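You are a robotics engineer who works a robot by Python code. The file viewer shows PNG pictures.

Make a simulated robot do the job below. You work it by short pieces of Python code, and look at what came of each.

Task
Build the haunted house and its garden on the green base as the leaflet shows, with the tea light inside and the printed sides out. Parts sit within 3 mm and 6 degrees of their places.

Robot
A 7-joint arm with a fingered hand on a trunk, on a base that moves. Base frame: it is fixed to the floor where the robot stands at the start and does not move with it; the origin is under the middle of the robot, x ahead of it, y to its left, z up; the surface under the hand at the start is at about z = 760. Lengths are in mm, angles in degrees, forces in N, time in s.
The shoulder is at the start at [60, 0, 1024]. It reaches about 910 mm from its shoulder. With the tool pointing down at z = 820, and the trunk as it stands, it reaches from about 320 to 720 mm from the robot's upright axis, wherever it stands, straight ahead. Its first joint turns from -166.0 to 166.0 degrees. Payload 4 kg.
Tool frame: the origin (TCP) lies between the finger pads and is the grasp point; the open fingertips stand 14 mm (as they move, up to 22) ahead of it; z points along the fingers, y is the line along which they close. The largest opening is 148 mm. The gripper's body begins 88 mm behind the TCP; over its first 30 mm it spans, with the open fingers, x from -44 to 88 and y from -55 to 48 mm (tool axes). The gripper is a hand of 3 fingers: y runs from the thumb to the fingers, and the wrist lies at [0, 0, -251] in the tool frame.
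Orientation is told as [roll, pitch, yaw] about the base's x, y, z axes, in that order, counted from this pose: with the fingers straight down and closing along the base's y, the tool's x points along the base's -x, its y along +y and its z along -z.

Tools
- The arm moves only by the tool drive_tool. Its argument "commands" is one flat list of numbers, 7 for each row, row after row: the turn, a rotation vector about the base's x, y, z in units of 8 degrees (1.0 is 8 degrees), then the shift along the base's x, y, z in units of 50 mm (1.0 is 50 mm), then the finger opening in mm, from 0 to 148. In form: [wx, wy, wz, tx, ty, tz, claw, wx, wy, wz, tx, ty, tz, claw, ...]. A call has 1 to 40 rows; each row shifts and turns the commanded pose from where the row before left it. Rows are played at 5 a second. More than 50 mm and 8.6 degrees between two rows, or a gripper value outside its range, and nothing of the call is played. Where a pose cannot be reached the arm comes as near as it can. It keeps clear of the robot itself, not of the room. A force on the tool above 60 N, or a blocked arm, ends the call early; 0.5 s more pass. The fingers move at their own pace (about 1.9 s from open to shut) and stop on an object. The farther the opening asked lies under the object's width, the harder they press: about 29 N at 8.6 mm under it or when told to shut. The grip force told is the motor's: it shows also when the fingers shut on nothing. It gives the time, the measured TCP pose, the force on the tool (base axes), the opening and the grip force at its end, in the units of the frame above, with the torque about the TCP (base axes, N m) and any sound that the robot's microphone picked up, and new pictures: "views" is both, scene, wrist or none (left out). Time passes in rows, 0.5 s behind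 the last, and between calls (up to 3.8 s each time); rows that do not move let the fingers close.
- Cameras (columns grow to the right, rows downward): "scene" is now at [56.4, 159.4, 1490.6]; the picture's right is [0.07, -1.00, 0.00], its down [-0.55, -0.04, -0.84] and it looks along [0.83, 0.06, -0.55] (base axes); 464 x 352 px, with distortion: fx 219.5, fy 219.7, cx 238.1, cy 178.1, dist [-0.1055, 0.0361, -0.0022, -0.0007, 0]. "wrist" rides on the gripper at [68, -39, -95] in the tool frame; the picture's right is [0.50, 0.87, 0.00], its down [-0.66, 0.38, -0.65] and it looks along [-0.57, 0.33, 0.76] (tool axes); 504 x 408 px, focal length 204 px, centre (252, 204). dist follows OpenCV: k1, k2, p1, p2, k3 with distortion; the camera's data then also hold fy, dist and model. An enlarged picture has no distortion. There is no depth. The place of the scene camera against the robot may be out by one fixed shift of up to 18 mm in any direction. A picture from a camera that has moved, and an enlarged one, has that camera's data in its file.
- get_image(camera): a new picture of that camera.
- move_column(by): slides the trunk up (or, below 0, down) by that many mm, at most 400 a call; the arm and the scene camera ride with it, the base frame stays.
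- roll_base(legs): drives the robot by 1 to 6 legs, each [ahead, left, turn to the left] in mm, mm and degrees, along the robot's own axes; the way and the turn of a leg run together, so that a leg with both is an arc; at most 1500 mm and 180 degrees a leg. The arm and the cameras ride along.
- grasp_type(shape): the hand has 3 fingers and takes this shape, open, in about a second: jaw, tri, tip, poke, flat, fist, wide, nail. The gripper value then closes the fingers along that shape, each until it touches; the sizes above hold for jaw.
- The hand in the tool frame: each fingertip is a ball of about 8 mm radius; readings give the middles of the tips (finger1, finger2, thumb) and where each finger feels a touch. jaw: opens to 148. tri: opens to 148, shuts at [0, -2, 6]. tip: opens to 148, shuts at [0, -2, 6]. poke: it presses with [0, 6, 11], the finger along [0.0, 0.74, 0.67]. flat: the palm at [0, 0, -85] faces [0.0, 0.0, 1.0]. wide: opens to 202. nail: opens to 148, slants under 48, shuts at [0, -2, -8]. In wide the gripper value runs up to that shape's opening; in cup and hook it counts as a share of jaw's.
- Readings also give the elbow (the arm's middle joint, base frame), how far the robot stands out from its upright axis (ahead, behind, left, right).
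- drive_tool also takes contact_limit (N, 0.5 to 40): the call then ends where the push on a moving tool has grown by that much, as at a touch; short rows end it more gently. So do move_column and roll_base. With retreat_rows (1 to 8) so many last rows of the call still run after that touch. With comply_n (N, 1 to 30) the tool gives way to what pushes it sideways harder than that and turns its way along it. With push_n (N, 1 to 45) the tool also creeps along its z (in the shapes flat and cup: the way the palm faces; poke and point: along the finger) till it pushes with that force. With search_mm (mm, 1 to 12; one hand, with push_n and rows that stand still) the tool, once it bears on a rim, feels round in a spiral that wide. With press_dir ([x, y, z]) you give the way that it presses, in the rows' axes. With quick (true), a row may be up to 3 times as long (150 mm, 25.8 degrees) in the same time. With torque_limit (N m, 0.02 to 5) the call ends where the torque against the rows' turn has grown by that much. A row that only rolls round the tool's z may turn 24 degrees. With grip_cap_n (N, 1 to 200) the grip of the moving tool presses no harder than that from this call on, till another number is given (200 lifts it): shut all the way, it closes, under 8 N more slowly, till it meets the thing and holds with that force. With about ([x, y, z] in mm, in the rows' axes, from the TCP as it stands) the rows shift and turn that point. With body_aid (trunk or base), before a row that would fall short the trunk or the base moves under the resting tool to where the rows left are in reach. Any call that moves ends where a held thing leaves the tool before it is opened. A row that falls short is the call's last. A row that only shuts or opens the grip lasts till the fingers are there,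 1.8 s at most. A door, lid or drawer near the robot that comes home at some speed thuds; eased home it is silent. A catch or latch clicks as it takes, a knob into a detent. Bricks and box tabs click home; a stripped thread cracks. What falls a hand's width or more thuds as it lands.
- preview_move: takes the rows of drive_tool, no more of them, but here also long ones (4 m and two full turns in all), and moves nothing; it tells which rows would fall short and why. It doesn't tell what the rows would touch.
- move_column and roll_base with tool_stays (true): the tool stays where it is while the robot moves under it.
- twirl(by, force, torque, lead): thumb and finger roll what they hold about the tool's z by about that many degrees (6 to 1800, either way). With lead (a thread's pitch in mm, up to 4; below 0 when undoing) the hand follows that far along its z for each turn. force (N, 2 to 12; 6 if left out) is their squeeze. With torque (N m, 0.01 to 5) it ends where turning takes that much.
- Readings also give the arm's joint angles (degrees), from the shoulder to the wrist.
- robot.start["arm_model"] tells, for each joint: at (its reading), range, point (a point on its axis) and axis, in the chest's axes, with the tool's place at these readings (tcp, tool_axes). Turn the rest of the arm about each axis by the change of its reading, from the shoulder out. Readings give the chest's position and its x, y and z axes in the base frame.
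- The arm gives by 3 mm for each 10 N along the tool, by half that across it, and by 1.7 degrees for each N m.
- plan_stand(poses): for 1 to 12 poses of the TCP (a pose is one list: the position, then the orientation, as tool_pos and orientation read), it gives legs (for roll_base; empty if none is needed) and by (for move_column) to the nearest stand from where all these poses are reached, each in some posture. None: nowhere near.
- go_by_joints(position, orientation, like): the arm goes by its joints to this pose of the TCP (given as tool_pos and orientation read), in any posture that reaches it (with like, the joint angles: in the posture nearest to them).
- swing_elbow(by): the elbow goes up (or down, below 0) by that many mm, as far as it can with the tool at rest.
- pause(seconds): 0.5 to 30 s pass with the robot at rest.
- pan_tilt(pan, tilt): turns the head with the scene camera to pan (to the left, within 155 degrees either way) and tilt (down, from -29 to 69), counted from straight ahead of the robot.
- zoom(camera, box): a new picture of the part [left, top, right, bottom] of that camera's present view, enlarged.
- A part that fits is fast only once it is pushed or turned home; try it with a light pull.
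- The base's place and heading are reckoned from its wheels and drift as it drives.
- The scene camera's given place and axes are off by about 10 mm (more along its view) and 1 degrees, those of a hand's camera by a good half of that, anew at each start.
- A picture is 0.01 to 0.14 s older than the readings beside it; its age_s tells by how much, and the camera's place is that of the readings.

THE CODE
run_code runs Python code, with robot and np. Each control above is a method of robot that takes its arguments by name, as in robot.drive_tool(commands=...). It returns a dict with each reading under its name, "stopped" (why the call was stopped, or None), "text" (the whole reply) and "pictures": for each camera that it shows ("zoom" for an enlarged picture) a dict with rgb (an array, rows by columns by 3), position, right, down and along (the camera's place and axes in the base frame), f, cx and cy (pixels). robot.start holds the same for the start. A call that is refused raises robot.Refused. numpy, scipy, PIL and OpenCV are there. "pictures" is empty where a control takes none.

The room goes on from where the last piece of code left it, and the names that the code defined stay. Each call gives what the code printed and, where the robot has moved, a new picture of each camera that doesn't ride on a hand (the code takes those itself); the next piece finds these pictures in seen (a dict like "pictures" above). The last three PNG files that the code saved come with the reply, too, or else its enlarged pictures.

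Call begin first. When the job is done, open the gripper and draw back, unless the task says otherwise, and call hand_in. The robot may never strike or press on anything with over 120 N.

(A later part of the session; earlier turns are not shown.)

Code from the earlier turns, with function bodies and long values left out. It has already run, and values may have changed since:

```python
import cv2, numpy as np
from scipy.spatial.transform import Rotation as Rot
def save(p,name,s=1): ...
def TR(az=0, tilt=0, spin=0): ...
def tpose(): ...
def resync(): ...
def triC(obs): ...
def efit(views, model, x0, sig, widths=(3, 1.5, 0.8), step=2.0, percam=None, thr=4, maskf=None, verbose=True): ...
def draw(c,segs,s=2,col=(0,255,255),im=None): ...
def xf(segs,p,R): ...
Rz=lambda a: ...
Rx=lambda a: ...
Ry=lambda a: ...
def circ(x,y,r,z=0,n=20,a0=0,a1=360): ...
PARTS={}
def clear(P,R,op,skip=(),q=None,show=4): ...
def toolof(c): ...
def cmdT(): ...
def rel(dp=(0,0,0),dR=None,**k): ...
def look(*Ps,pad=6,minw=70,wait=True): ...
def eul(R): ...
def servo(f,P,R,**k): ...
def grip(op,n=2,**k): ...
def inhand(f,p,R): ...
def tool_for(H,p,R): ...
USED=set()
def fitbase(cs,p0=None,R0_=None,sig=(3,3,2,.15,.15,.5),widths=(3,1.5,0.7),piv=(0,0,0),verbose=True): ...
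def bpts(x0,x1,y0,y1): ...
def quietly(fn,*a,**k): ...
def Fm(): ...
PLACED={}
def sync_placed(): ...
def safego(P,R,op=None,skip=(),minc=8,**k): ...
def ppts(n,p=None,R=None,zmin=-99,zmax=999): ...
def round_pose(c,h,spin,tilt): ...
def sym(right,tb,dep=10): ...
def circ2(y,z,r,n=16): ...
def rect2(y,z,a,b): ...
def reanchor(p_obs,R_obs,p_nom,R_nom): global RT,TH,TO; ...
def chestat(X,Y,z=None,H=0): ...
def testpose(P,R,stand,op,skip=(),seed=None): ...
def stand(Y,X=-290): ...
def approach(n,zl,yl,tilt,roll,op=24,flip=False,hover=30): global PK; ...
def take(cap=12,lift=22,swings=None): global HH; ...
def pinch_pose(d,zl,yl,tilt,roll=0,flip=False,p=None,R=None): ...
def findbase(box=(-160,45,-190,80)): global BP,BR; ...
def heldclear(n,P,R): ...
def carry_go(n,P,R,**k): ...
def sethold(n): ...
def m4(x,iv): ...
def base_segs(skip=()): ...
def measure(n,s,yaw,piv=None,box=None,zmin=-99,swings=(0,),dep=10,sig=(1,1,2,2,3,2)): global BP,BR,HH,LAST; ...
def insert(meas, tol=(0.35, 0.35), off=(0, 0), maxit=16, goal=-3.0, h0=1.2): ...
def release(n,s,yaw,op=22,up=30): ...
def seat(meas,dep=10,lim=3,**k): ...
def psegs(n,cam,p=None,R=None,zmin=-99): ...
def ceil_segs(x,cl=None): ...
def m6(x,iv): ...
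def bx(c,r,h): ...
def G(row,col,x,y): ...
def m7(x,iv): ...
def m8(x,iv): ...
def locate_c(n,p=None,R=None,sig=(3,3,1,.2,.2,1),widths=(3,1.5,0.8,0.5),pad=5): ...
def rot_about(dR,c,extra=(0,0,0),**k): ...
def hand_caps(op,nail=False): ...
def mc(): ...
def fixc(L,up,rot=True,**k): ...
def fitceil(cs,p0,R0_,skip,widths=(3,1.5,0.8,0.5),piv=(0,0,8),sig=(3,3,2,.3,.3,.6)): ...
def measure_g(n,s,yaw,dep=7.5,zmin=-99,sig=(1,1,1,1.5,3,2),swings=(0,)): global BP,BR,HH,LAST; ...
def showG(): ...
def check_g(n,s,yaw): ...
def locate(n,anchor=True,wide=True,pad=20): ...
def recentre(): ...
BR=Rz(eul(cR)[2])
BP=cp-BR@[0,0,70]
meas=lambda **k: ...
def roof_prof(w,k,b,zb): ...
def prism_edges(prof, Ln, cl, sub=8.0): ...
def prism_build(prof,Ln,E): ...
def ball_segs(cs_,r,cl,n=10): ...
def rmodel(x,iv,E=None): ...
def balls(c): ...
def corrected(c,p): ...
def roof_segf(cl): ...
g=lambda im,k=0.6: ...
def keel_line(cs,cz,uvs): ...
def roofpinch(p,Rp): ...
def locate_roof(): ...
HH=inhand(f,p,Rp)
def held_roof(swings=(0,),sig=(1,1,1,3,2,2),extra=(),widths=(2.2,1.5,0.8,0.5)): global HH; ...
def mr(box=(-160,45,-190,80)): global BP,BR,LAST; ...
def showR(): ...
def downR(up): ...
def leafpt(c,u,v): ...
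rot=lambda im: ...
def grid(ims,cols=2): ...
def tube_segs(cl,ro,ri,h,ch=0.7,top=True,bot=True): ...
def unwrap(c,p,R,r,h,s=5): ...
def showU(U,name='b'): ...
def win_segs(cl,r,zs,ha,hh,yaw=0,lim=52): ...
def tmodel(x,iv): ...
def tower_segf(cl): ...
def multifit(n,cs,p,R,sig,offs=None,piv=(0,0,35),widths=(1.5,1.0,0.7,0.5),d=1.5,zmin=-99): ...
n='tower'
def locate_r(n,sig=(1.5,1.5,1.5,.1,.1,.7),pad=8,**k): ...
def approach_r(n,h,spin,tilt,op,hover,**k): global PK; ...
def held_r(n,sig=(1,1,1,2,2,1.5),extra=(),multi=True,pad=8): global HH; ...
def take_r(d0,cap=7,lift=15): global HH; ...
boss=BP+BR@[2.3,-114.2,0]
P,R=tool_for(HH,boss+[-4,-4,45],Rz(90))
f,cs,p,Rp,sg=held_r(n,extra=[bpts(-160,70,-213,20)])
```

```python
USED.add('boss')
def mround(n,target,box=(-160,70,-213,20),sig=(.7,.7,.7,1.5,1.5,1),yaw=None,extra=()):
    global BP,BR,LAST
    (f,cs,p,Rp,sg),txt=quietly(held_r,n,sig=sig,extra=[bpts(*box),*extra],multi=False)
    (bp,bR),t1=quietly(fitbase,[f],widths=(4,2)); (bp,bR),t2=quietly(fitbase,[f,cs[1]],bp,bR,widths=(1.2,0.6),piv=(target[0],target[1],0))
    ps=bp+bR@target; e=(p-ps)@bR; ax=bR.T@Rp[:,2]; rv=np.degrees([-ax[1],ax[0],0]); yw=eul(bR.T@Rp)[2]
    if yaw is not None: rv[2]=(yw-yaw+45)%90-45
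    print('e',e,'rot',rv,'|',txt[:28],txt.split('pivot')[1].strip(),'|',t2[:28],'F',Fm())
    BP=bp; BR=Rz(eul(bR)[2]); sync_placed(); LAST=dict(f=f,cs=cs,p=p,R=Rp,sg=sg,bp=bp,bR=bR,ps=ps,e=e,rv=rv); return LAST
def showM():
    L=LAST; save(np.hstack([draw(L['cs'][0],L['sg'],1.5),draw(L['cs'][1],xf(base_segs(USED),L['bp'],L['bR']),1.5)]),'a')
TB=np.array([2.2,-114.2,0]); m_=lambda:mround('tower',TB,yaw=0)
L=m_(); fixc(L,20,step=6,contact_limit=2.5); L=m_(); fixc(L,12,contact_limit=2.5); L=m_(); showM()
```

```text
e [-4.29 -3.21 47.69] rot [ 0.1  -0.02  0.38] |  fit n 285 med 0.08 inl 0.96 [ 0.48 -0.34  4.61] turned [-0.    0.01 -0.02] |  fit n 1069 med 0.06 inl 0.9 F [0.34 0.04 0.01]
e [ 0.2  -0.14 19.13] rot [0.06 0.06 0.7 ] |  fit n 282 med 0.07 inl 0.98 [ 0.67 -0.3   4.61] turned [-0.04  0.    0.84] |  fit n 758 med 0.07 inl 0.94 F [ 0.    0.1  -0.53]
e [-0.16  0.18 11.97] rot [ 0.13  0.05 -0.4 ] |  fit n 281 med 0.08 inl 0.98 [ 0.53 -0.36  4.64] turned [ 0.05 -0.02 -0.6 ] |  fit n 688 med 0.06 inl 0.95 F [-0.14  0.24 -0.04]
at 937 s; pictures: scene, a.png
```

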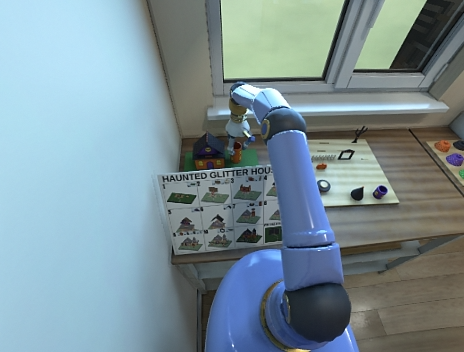

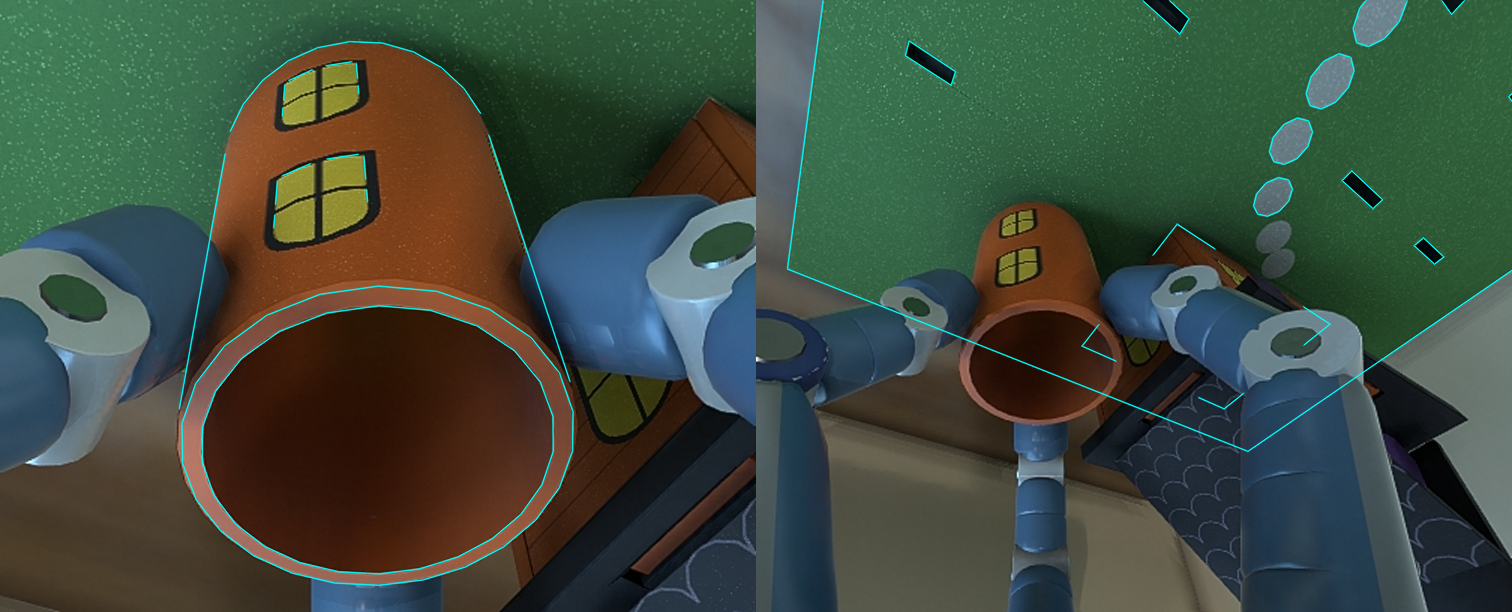

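```python
def lower_r(m_,ups,lim=2.5):
    for up in ups:
        e=LAST['e']; r=rel([-e[0]*0.6,-e[1]*0.6,up-e[2]],step=1.0,contact_limit=lim,quiet=True); L=m_()
        if r['stopped'] or Fm()[2]>1.5: print('contact',r['stopped']); break
    showM(); return L
L=lower_r(m_,(7,3,-1.2))
```

```text
e [0.31 0.42 6.88] rot [ 0.15  0.03 -0.38] |  fit n 284 med 0.08 inl 0.99 [ 0.55 -0.34  4.63] turned [ 0.01 -0.    0.03] |  fit n 680 med 0.06 inl 0.95 F [-0.36 -0.33 -0.09]
e [ 0.42 -0.19  2.49] rot [ 0.18  0.25 -0.37] |  fit n 282 med 0.07 inl 0.98 [ 0.53 -0.33  4.65] turned [ 0.04  0.14 -0.  ] |  fit n 700 med 0.06 inl 0.94 F [-0.14 -0.3  -0.22]
e [ 0.45 -0.2   0.33] rot [-0.18  0.19 -1.29] |  fit n 284 med 0.07 inl 0.98 [ 0.27 -0.06  4.25] turned [-0.37 -0.   -0.91] |  fit n 689 med 0.07 inl 0.94 F [-0.28 -0.48  1.32]
at 942 s; pictures: scene, a.png
```

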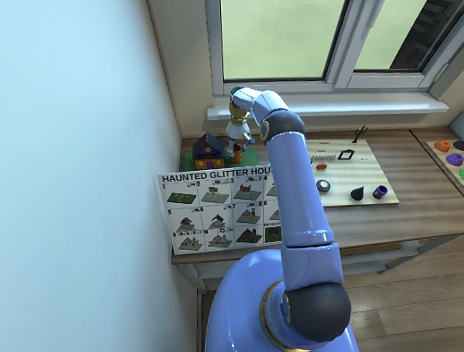

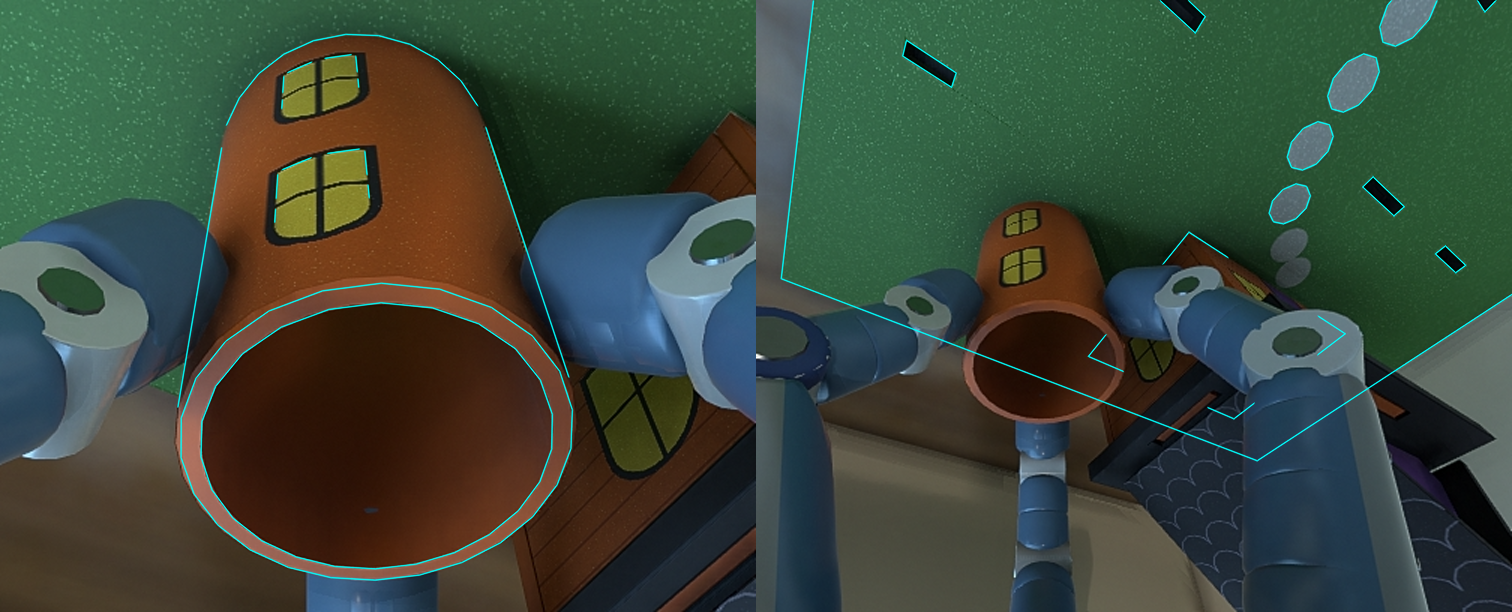

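```python
def check_r(n,target,Rl,box=(-160,70,-213,20),sig=(1,1,1,.7,.7,2),piv=(0,0,10)):
    PLACED[n]=(np.array(target,float),Rl); sync_placed(); d=PARTS[n]
    f,cs=look(ppts(n),bpts(*box),pad=8)
    bp,bR=fitbase([f],widths=(4,2),verbose=False); bp,bR=fitbase([f,cs[1]],bp,bR,widths=(1.2,0.6),piv=(target[0],target[1],0))
    p,Rp,sg,txt=multifit(n,cs[:1],bp+bR@target,bR@Rl,sig,piv=piv,d=1.0); pl=(p-bp)@bR
    print('placed',n,pl,'err',pl-target,eul(bR.T@Rp),txt); save(np.hstack([draw(cs[0],sg,1.4),draw(cs[1],[],1.4)]),'a'); return pl,bR.T@Rp
rel([0,0,0.4],quiet=True); grip(58,3)
rel([0,-1,30],step=5,contact_limit=3)
pl,Rl=check_r('tower',TB,Rz(89))
```

```text
t 944.3 T-pos [ 395.8  -281.53  848.7 ] F [0.6  0.21 0.4 ] Tq [0.02, 0.0, -0.01] open 57.6 grip 0.1 stop None {}
t 946.2 T-pos [ 397.08 -283.35  879.8 ] F [-0.07 -0.51  0.8 ] Tq [0.02, -0.02, -0.01] open 57.6 grip 0.0 stop None {}
 fit n 794 med 0.06 inl 0.97 d [-0.01, 0.02, 0.02, -0.01, -0.02, 0.01] sd [0.02, 0.03, 0.06, 0.02, 0.04, 0.01]
placed tower [   1.87 -114.13    0.38] err [-0.33  0.07  0.38] [0.01, 0.02, 89.15]  fit n 322 med 0.08 inl 0.98[312, 312, 314, 312, 312, 312, 312]
at 947 s; pictures: scene, a.png
```

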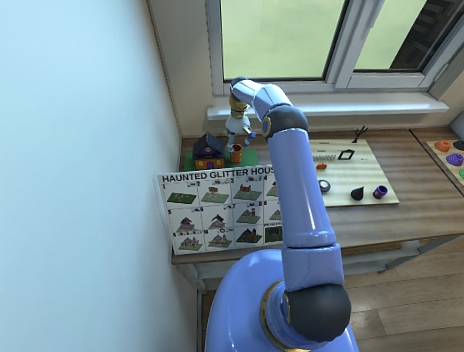

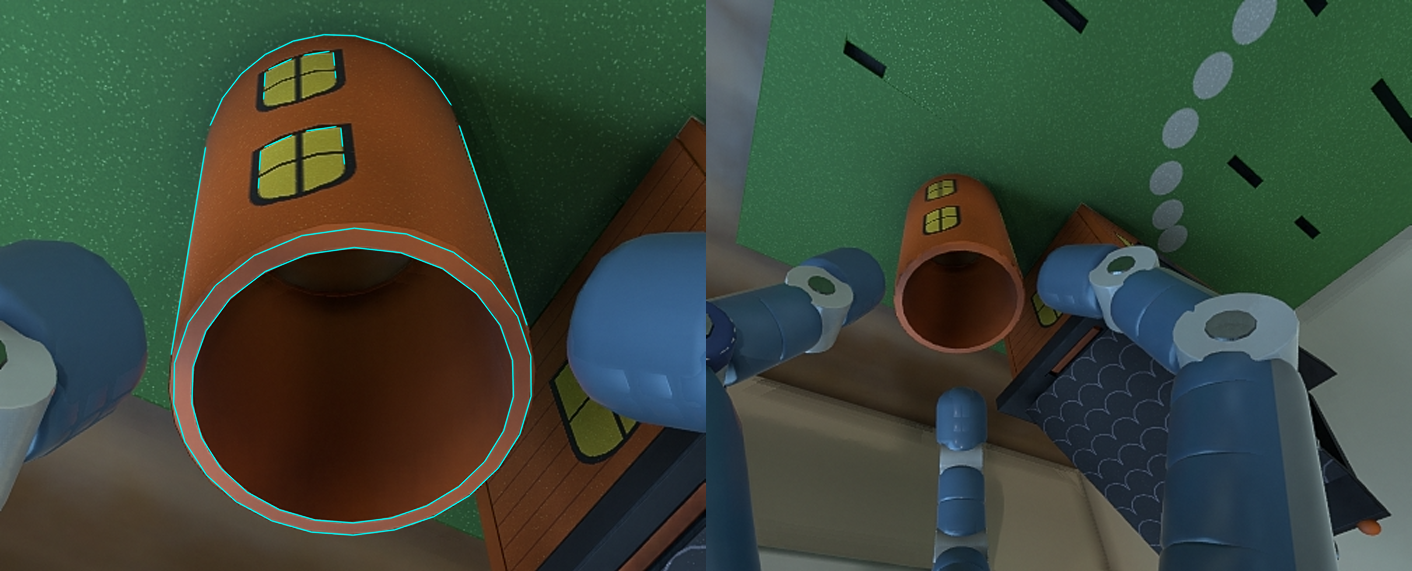

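```python
PLACED['tower']=(np.array([1.9,-114.15,0.1]),Rz(89.2)); sync_placed()
safego([385,-300,930],TR(0,3,-10),step=15); safego([330,-400,975],TR(0,5,-90),step=25,op=90)
stand(-660,-300); resync()
safego([290,-620,890],TR(0,0,-90),step=25)
f,cs,p,Rp,sg=locate('pump'); d=PARTS['pump']; reanchor(p,d['R'],d['p'],d['R'])
DV=[]
for P_,R_ in (([221,-630,850],TR(0,0,-90)),([235,-640,835],TR(0,0,-30)),([215,-660,830],TR(0,0,30)),([205,-615,835],TR(0,0,-150))):
    try: safego(P_,R_,step=20)
    except RuntimeError: continue
    f,cs=look(ppts('disk'),pad=8); DV.append((f,cs[0]))
save(grid([t[1].im for t in DV]),'a',1.5)
```

```text
robot (array([-311.58, -369.82]), np.float64(0.24418653535759915)) stop None [661.0, 343.0, 328.0, 287.0] tool [ 305.76 -405.    976.  ]
robot (array([-310.57, -670.74]), np.float64(-0.15581346464239232)) stop None [662.0, 343.0, 327.0, 289.0] tool [ 304.89 -707.39  976.9 ]
robot (array([-302.71, -659.59]), np.float64(0.14418653535760484)) stop None [662.0, 344.0, 328.0, 284.0] tool [ 315.56 -694.25  975.3 ]
pump seen at [ 321.2  -655.83  777.62] [-0.01, -0.09, -2.33] off [-3.69 -1.59  2.52]  fit n 108 med 0.10 inl 0.77 d score 91
reanchor [-3.69 -1.59] -0.0 robot (array([-299.14, -658.07]), np.float64(0.14418653535760484))
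at 971 s; pictures: scene, a.png
```

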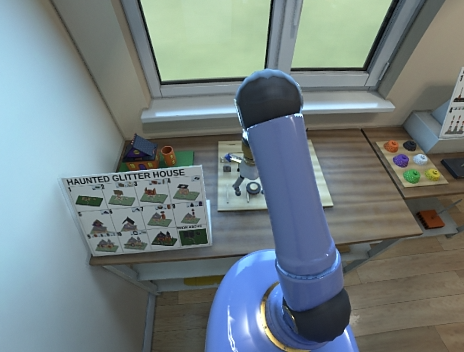

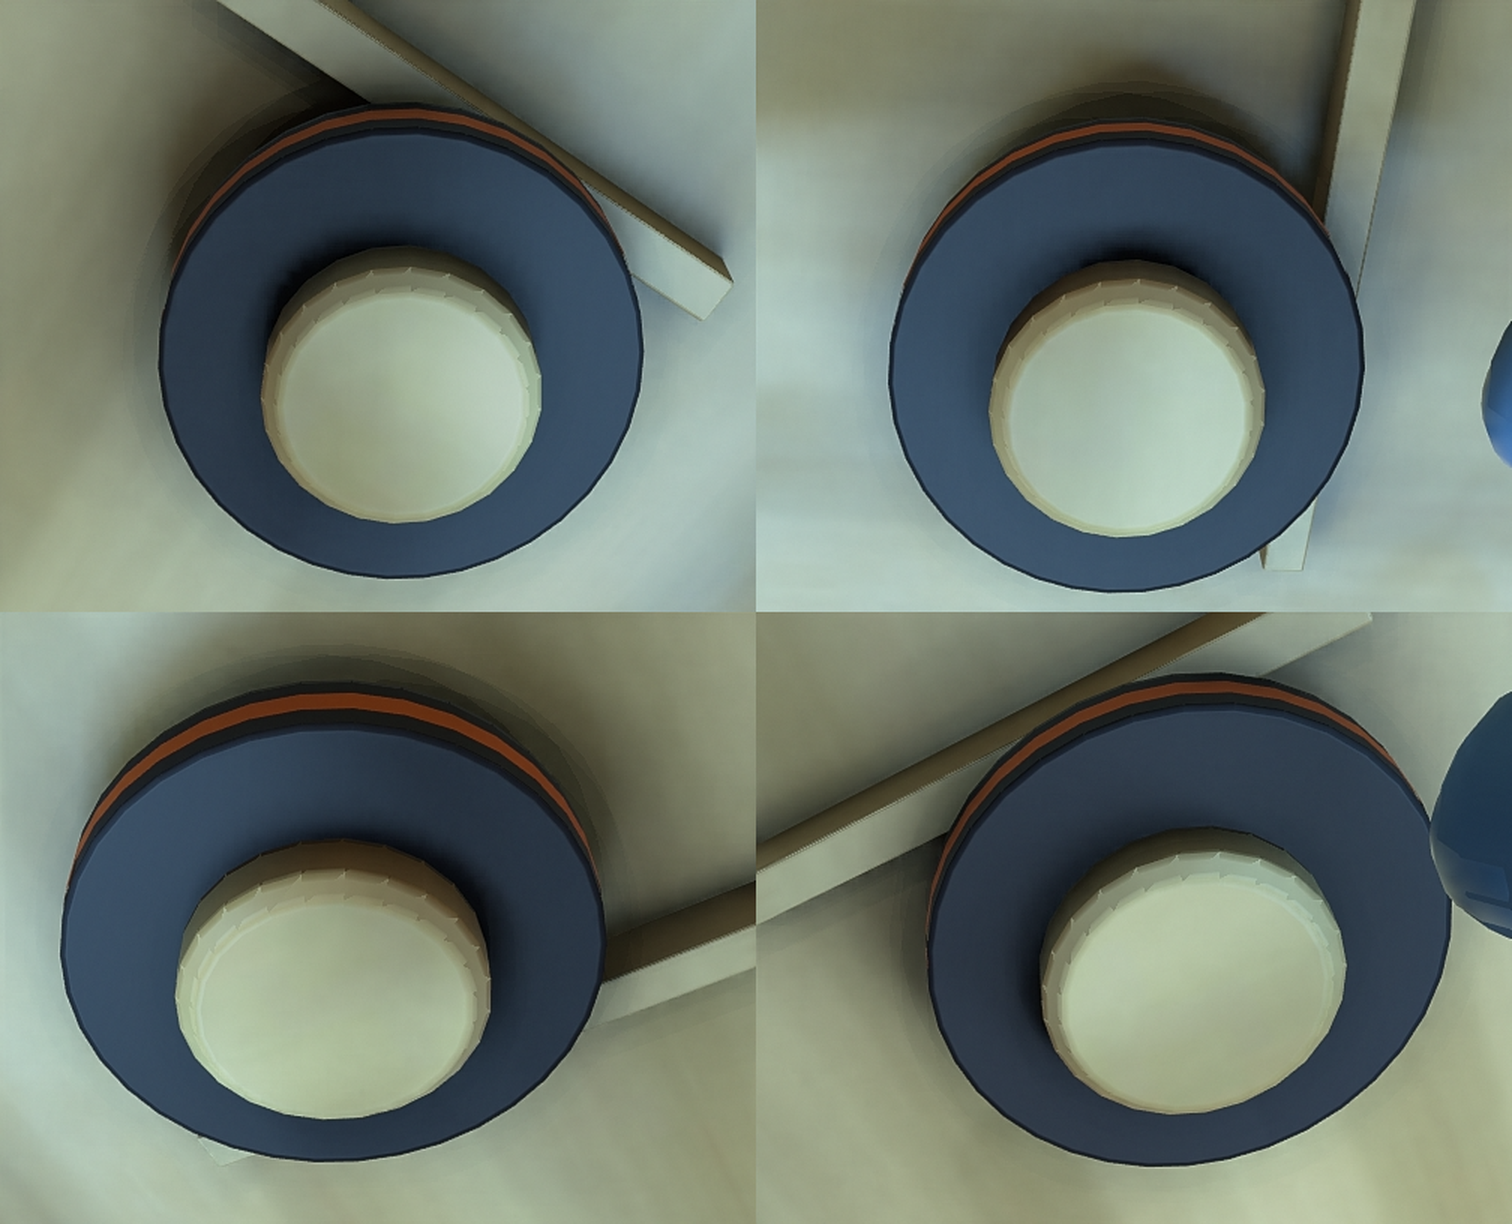

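```python
s_=1.5
print(triC([(DV[0][1],402/s_,405/s_),(DV[1][1],(1127-756)/s_,418/s_),(DV[2][1],334/s_,(1008-612)/s_),(DV[3][1],(1192-756)/s_,(994-612)/s_)]))
print(triC([(DV[0][1],401/s_,352/s_),(DV[1][1],(1126-756)/s_,366/s_),(DV[2][1],333/s_,(938-612)/s_),(DV[3][1],(1189-756)/s_,(932-612)/s_)]))
def disk_segs(cl,R1,zt,zo1,zo0,zb,rb,zbt):
    a=np.degrees(np.arctan2(cl[1],cl[0])); s=[]
    s+=circ(0,0,R1,zt-0.6,16,a+85,a+275)
    for z in (zo1,zo0,zb): s+=circ(0,0,R1,z,10,a-50,a+50)
    s+=circ(0,0,rb,zt,8,a-50,a+50)
    for sg_ in (-1,1): s+=circ(0,0,rb,zbt-2.5,3,a+sg_*95-15,a+sg_*95+15)
    return np.array(s)
def dmodel(x,iv):
    R=Rx(x[3])@Ry(x[4]); return xf(disk_segs((DV[iv][1].o-x[:3])@R,*x[5:]),x[:3],R)
```

```text
(array([ 226.14, -631.75,  798.41]), [0.27, 0.88, 0.7, 0.69])
(array([ 226.38, -631.6 ,  785.09]), [0.36, 1.17, 0.33, 1.53])
at 971 s; pictures: none, as the robot has not moved
```

```python
for (f,c),pts in zip(DV[2:3],[[(330,681),(330,692),(330,708),(330,726),(330,838),(330,868),(330,893),(334,1118),(330,1160)]]):
    cen=np.array([226.2,-631.7]); 
    for u,v in pts:
        r=c.ray(u/s_,(v-612)/s_); out=[]
        for z in (775.5+np.array([8,12,14,16,20,23])): X=c.o+r*(z-c.o[2])/r[2]; out.append(round(float(np.hypot(*(X[:2]-cen))),1))
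        print(v,out)
```

```text
681 [30.5, 32.6, 33.6, 34.6, 36.7, 38.2]
692 [29.3, 31.4, 32.5, 33.5, 35.6, 37.2]
708 [27.6, 29.7, 30.8, 31.8, 34.0, 35.6]
726 [25.6, 27.7, 28.8, 29.9, 32.1, 33.8]
838 [12.2, 14.8, 16.1, 17.4, 19.9, 21.9]
868 [8.4, 11.1, 12.4, 13.8, 16.4, 18.4]
893 [5.2, 7.9, 9.3, 10.7, 13.4, 15.5]
1118 [28.5, 24.8, 22.9, 21.1, 17.4, 14.6]
1160 [35.7, 31.8, 29.8, 27.9, 24.0, 21.1]
at 971 s; pictures: none, as the robot has not moved
```

```python
x0=np.array([226.2,-631.7,775.5,0,0,30,15,12.5,9.3,7.2,16.5,23])
x0,sd,pc=efit([[t[1]] for t in DV],dmodel,x0,[2,2,.01,1,1,.3,1,1,1,1,.3,1],widths=(1.2,0.8,0.5),percam=[.8,.8,.8,.1,.1,.2],step=1.5,thr=3); print(x0,sd); print(pc)
DC=[corrected(DV[i][1],pc[i]) for i in range(len(DV))]
save(grid([draw(DC[i],dmodel(x0,i),1.5) for i in range(4)]),'a')
```

```text
fit n 726 med 0.06 inl 0.91
[ 226.36 -631.87  775.5    -0.49   -0.02   29.49   15.8    11.22    8.41    8.38   16.64   23.63] [0.44 0.42 0.01 0.18 0.18 0.11 0.44 0.43 0.42 0.42 0.08 0.49]
[[-0.07  0.23  0.69  0.01  0.01  0.01]
 [-0.16 -0.68 -1.09 -0.06  0.04 -0.04]
 [-0.14 -0.23  0.5   0.   -0.02  0.  ]
 [ 0.2   0.65 -0.39  0.06 -0.02  0.02]]
at 971 s; pictures: a.png
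```

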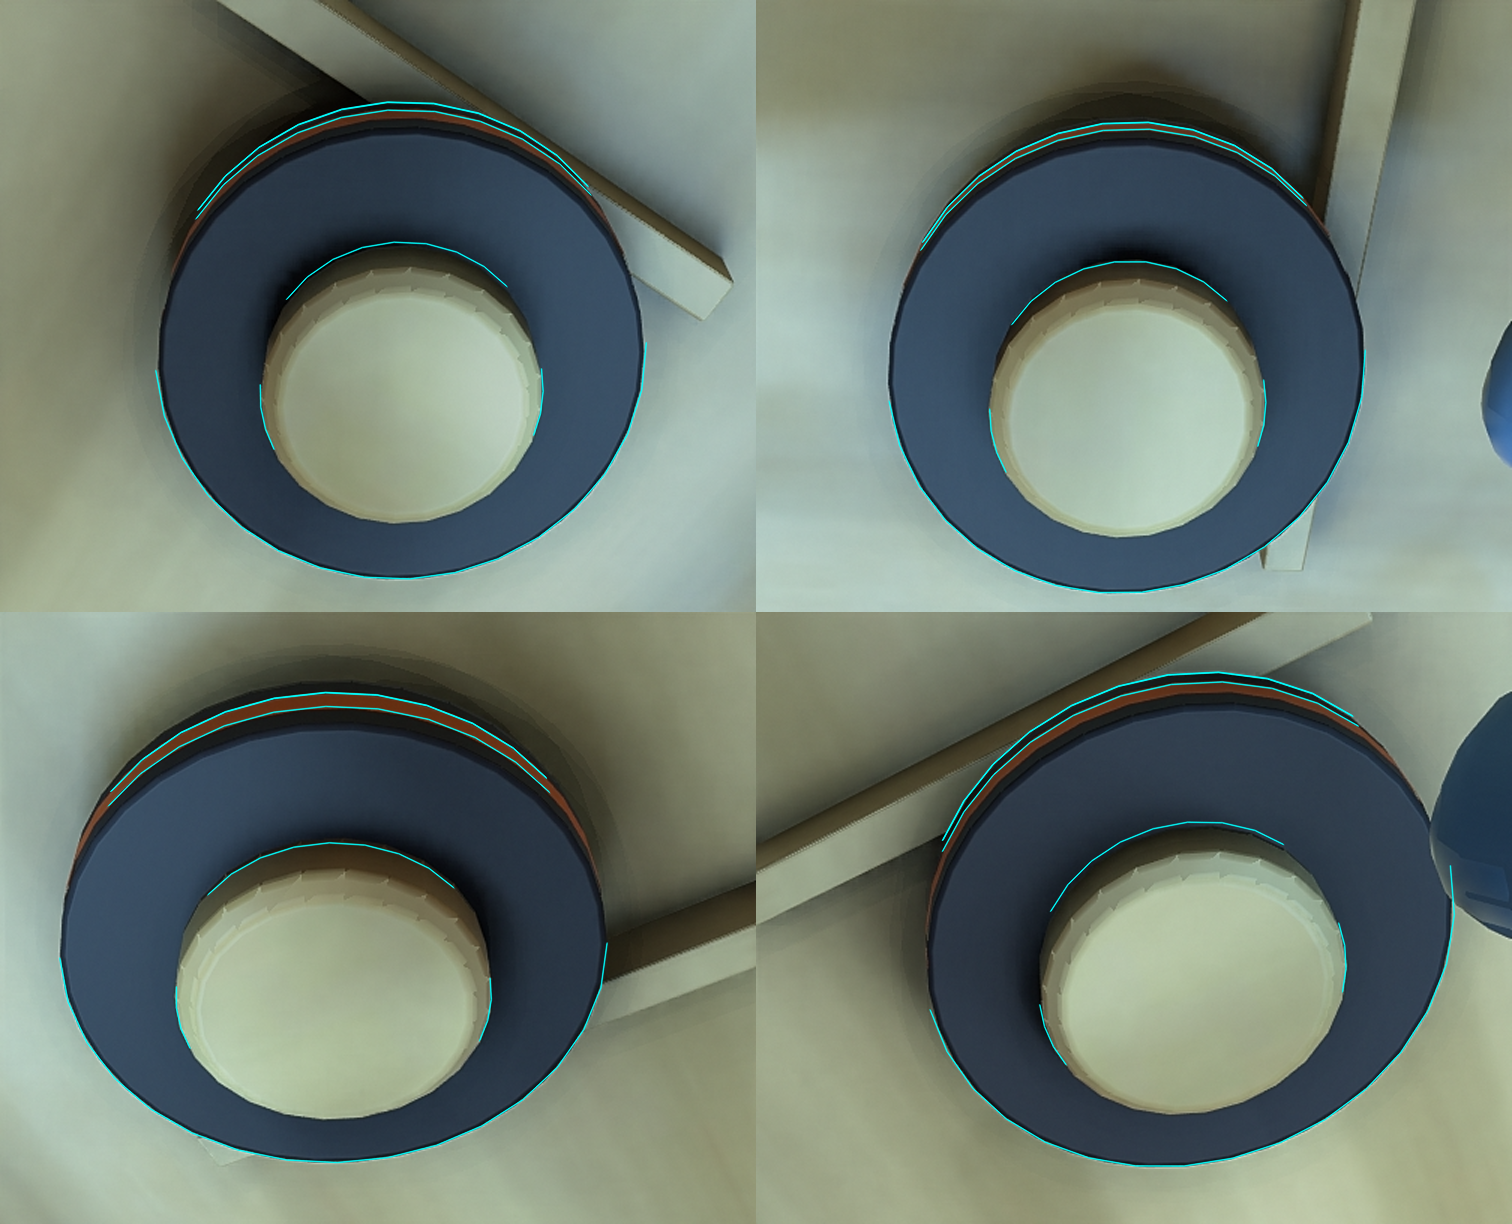

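```python
DD=[29.8,15.3,12.7,9.7,7.6,16.5,23.3]
PARTS['disk'].update(p=np.array([226.3,-631.8,775.5]),R=np.eye(3),segf=lambda cl:disk_segs(cl,*DD),rev=[(-1,0),(21.4,0),(21.4,7.5),(30,7.5),(30,15.5),(16.6,15.5),(16.6,23.5),(-1,23.5)])
DC=[]
for t in DV:
    d=PARTS['disk']; p,Rp,sg,txt=multifit('disk',[t[1]],d['p'],d['R'],(1.5,1.5,1.5,.1,.1,.01),piv=(0,0,12),widths=(1.2,0.7,0.5,0.35),d=1.0); print(p,eul(Rp),txt)
    DC.append(corrected(t[1],np.r_[d['p']-p,0,0,0]))
x0=np.r_[PARTS['disk']['p'],0,0,DD]
x0,sd,pc=efit([[c] for c in DC],dmodel,x0,[2,2,.01,1,1,.3,1,1,1,1,.3,1],widths=(0.4,0.35),percam=[.8,.8,.8,.1,.1,.2],step=1.5,thr=3); print(x0,sd); print(pc)
DC=[corrected(DC[i],pc[i]) for i in range(len(DV))]
save(grid([draw(DC[i],dmodel(x0,i),1.5) for i in range(4)]),'a')
```

```text
[ 227.01 -632.89  773.52] [-0.04, -0.03, 0.0]  fit n 181 med 0.09 inl 0.93[165, 165, 165, 119, 165, 165, 165]
[ 226.74 -630.91  776.38] [0.02, -0.05, 0.0]  fit n 177 med 0.08 inl 0.94[158, 158, 116, 158, 159, 158, 159]
[ 226.34 -631.81  775.17] [0.04, -0.03, -0.0]  fit n 181 med 0.09 inl 0.94[165, 165, 166, 166, 165, 165, 165]
[ 225.89 -633.62  775.  ] [-0.03, 0.01, -0.0]  fit n 174 med 0.07 inl 0.97[120, 121, 121, 96, 169, 169, 120]
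fit n 725 med 0.04 inl 0.99
[ 226.19 -631.65  775.5    -0.1    -0.14   29.56   15.87   12.48    9.28    6.86   16.7    23.72] [0.43 0.42 0.01 0.16 0.16 0.11 0.43 0.41 0.42 0.43 0.07 0.46]
[[-0.03  0.01 -0.01  0.01  0.01 -0.01]
 [ 0.09  0.18 -0.11 -0.    0.01 -0.01]
 [-0.1   0.17  0.25 -0.01 -0.01  0.02]
 [-0.17  0.07  0.12  0.01 -0.01  0.01]]
at 971 s; pictures: a.png
```

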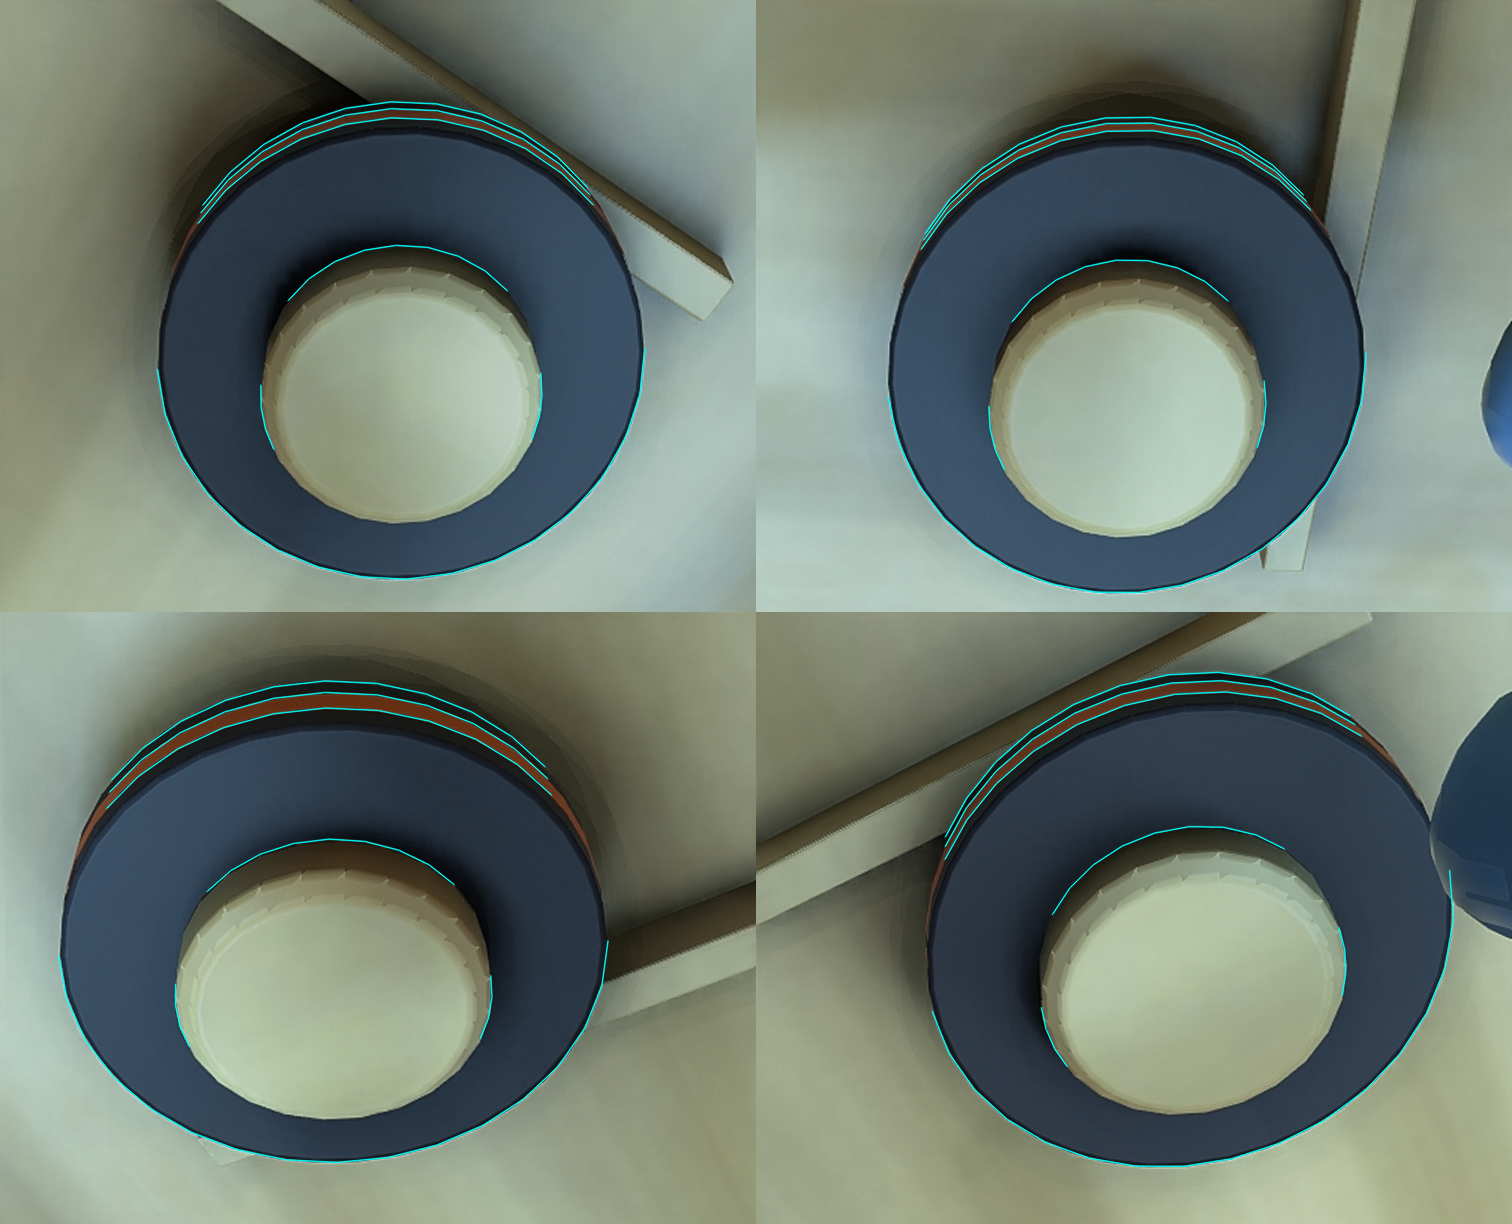

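```python
DD=[29.56,15.87,12.48,9.28,6.86,16.7,23.7]; PARTS['disk'].update(p=np.array([226.2,-631.65,775.5]),rev=[(-1,0),(21.4,0),(21.4,6.2),(29.6,6.2),(29.6,16),(16.7,16),(16.7,24),(-1,24)])
c0=PARTS['disk']['p']
a,e=triC([(DC[0],734/s_,287/s_),(DC[1],(1303-756)/s_,569/s_),(DC[2],220/s_,(1164-612)/s_)]); print(a-c0,e)
b,e=triC([(DC[0],703/s_,320/s_),(DC[1],(1268-756)/s_,570/s_),(DC[2],203/s_,(1141-612)/s_)]); print(b-c0,e)
for z in (6,8):
    print(z,[ (DC[0].hit(u/s_,v/s_,775.5+z)-c0)[:2].round(1).tolist() for u,v in ((734,287),(703,320),(318,0),(218,0))])
```

```text
[31.68 27.38  5.89] [0.36, 0.29, 0.26]
[31.01 22.16  6.71] [0.09, 0.27, 0.28]
6 [[32.0, 27.2], [31.4, 21.9], [-28.0, 29.9], [-37.5, 24.5]]
8 [[31.1, 27.7], [30.5, 22.4], [-28.2, 30.3], [-37.5, 25.0]]
at 971 s; pictures: none, as the robot has not moved
```

```python
n='disk'
safego([226,-632,850],TR(0,0,-100),step=20)
_mf=multifit
approach_r('disk',11.5,-61.5,0,70,30,sig=(1.5,1.5,1.5,.1,.1,.01),piv=(0,0,12),widths=(1.2,0.7,0.5,0.35),d=1.0) if False else None
def locate_r(n,sig=(1.5,1.5,1.5,.1,.1,.7),pad=8,**k):
    dd=PARTS[n]; f,cs=look(ppts(n),pad=pad); k={**dd.get('fk',{}),**k}; p,Rp,sg,txt=multifit(n,cs,dd['p'],dd['R'],sig,**k); print(n,p,eul(Rp),txt); return f,cs,p,Rp,sg
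PARTS['disk']['fk']=dict(piv=(0,0,12),widths=(1.2,0.7,0.5,0.35),d=1.0)
approach_r('disk',11.5,-61.5,0,70,25,sig=(1.5,1.5,1.5,.1,.1,.01))
```

```text
disk [ 227.85 -633.2   774.53] [-0.03, -0.02, 0.0]  fit n 179 med 0.03 inl 0.99[126, 170, 99, 89, 125, 125, 104]
 servo [ -0.57  -1.84 -24.92] [0.06, -0.09, -0.11]
t 976.2 T-pos [ 224.78 -632.31  793.7 ] F [-0.54 -0.03  0.1 ] Tq [-0.02, -0.03, 0.01] open 70.3 grip 0.0 stop None {}
disk [ 226.77 -632.39  775.85] [-0.01, -0.04, -0.0]  fit n 182 med 0.03 inl 0.97[175, 175, 133, 131, 175, 175, 132]
 left [ 1.01 -0.1  -0.86]
 servo [ 1.01 -0.1  -0.86] [-0.01, -0.07, -0.13]
disk [ 227.07 -632.87  776.15] [-0.05, -0.01, -0.0]  fit n 182 med 0.03 inl 0.97[129, 174, 99, 125, 125, 125, 135]
 left [-0.83 -0.09  0.47]
 servo [-0.83 -0.09  0.47] [0.1, -0.16, -0.02]
disk [ 227.13 -633.19  775.14] [-0.04, -0.02, -0.0]  fit n 182 med 0.04 inl 0.97[132, 175, 133, 124, 175, 175, 134]
 left [ 0.01 -0.21  0.76]
at 979 s; pictures: scene, a.png
```

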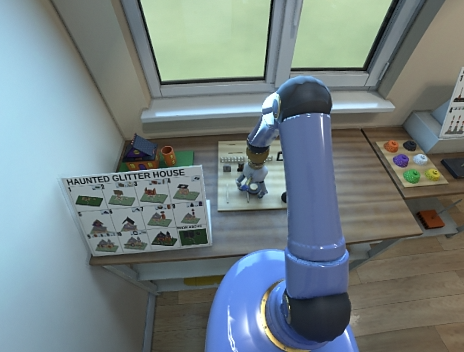

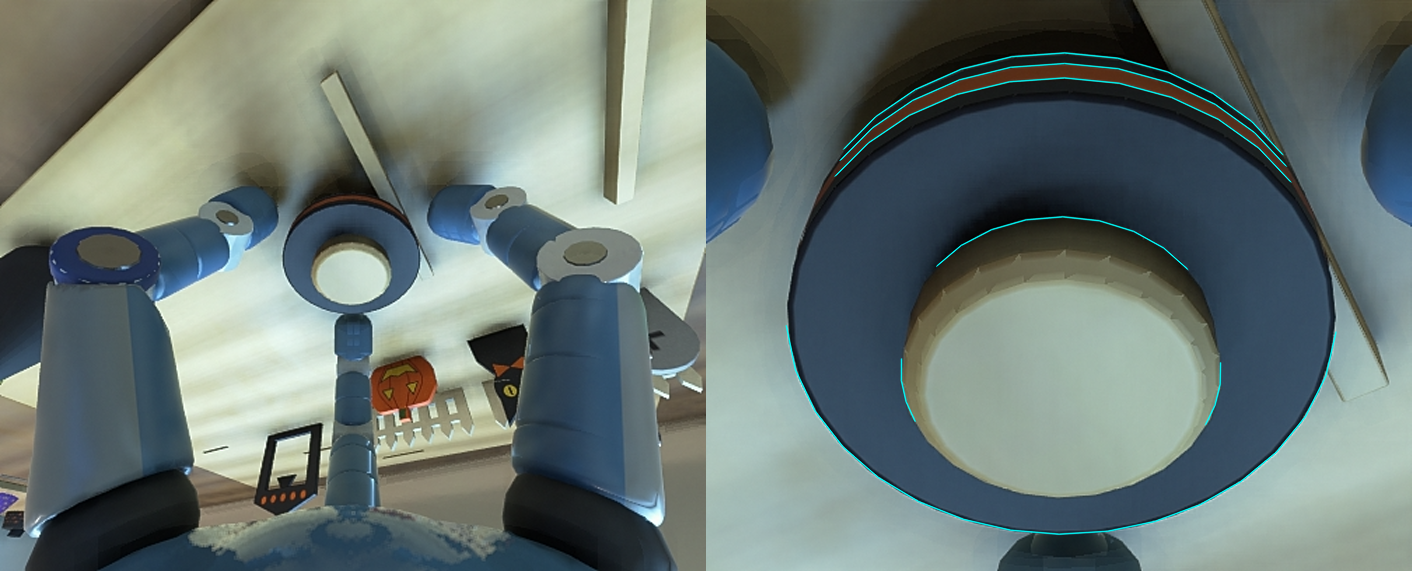

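```python
def held_r(n,sig=(1,1,1,2,2,1.5),extra=(),multi=True,pad=8):
    global HH
    piv=np.array([0,0,PK['zl']],float); fk=PARTS[n].get('fk',{}); kw={k:v for k,v in fk.items() if k in('widths','d')}
    if PARTS[n].get('sym'): sig=(*sig[:5],0.01)
    p,R=tpose(); f,cs=look(ppts(n,p+R@HH[0],R@HH[1]),*extra,pad=pad); pt,Rt=toolof(f)
    p,Rp,sg,txt=multifit(n,cs[:1],pt+Rt@HH[0],Rt@HH[1],sig,piv=piv,offs=None if multi else [(0,0,0)],**kw); Hn=inhand(f,p,Rp)
    print(txt,n,'at',p,eul(Rp),'pivot',Hn[0]+Hn[1]@piv,'turned',Rt@Rot.from_matrix(Hn[1]@HH[1].T).as_rotvec(degrees=True))
    HH=Hn; PARTS[n].update(p=p,R=Rp); return f,cs,p,Rp,sg
PARTS['disk']['sym']=True
take_r(59)
```

```text
t 979.5 T-pos [ 227.11 -633.22  793.5 ] F [-0.03  0.22 -0.2 ] Tq [0.0, 0.01, -0.01] open 63.3 grip 0.1 stop None {}
t 981.4 T-pos [ 227.11 -633.22  793.4 ] F [-0.22  0.29  0.4 ] Tq [0.03, -0.0, 0.01] open 54.2 grip 6.6 stop None {'touch': [[25.6, 15.5, 5.6], [-25.4, 14.7, 4.3], [0.1, -29.3, 5.5]]}
[[30.2, 16.9, 5.3], [-30.2, 17.2, 5.8], [-0.5, -34.1, 5.9]]
t 982.7 T-pos [ 226.31 -633.69  807.9 ] F [0.38 0.5  0.3 ] Tq [-0.01, 0.0, -0.02] open 54.2 grip 6.9 stop None {'touch': [[25.2, 14.2, 5.5], [-25.1, 15.2, 5.4], [0.4, -29.0, 6.0]]}
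[[30.2, 16.9, 5.3], [-30.2, 17.2, 5.8], [-0.5, -34.1, 5.9]]
 fit n 177 med 0.04 inl 0.95[168, 169, 113, 169, 168, 169, 167] disk at [ 228.15 -633.52  791.45] [-0.36, -0.23, -0.04] pivot [-0.27  0.71  5.17] turned [-0.43 -0.19 -0.  ]
at 983 s; pictures: scene, a.png
```

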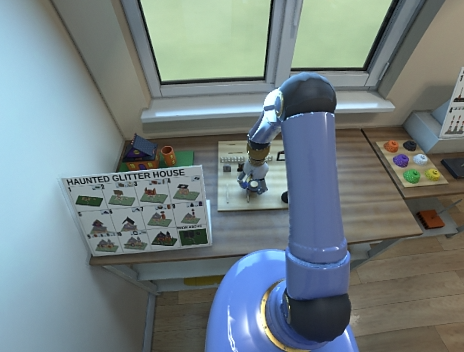

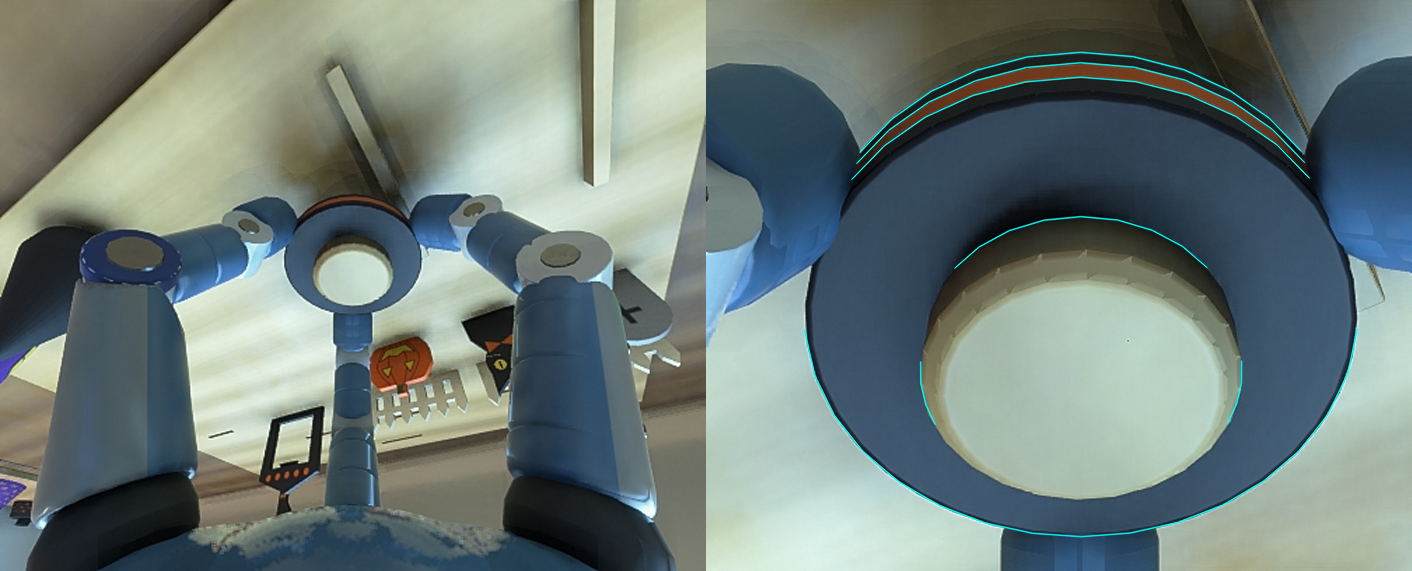

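```python
P,R=cmdT()
carry_go(n,P+[0,0,70],R,step=15); carry_go(n,[330,-650,960],TR(0,0,-45))
stand(-372,-290); resync()
f,cs,p,Rp,sg=held_r(n)
P,R=tool_for(HH,[335,-330,915],Rz(61.5)); carry_go(n,P,R,astep=6); sethold(n)
save(findbase(),'b')
TDK=np.array([1.9,-114.15,71.8])
P,R=tool_for(HH,BP+BR@TDK+[-2,-3,40],Rz(61.5)); print(clear(P,R,70,[n]),clear(P+[2,3,-40],R,68,[n,'tower'])); carry_go(n,P,R,step=15)
m_=lambda:mround('disk',TDK,extra=[ppts('tower')])
L=m_(); showM()
```

```text
robot (array([-305.43, -660.03]), np.float64(0.24418653535759915)) stop None [699.0, 343.0, 328.0, 284.0] tool [ 319.5  -651.49  958.6 ]
robot (array([-311.89, -374.89]), np.float64(-0.6558134646423923)) stop None [698.0, 344.0, 327.0, 296.0] tool [ 313.9 -374.9  959.8]
robot (array([-288.33, -372.55]), np.float64(-0.055813464642398)) stop None [699.0, 334.0, 328.0, 293.0] tool [ 336.12 -364.8   958.7 ]
 fit n 176 med 0.05 inl 0.92[166, 166, 129, 133, 166, 165, 129] disk at [ 338.71 -363.1   941.67] [0.42, 0.81, 16.46] pivot [-0.77  1.21  5.74] turned [0.43 1.06 0.  ]
base [ 398.92 -165.67  778.73] [-0.05, 0.14, -0.3] score 665 293
reanchor [3.27 0.84] -0.25 robot (array([-290.77, -376.41]), np.float64(0.1989494161267089))
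[(39.7, 'tower', 6), (45.4, 'roof', 3), (45.8, 'ceil', 3), (50.5, 'gab1', 3)] [(19.5, 'ceil', 3), (23.4, 'roof', 4), (28.7, 'sideA', 3), (28.8, 'front', 3)]
e [ 0.93 -1.69 41.2 ] rot [0.94 0.28 0.  ] |  fit n 175 med 0.05 inl 0.94 [-0.49  0.78  5.48] turned [ 1.08 -0.01 -0.  ] |  fit n 1025 med 0.08 inl 0.9 F [-0.47  0.15 -0.19]
at 996 s; pictures: scene, b.png, a.png
```

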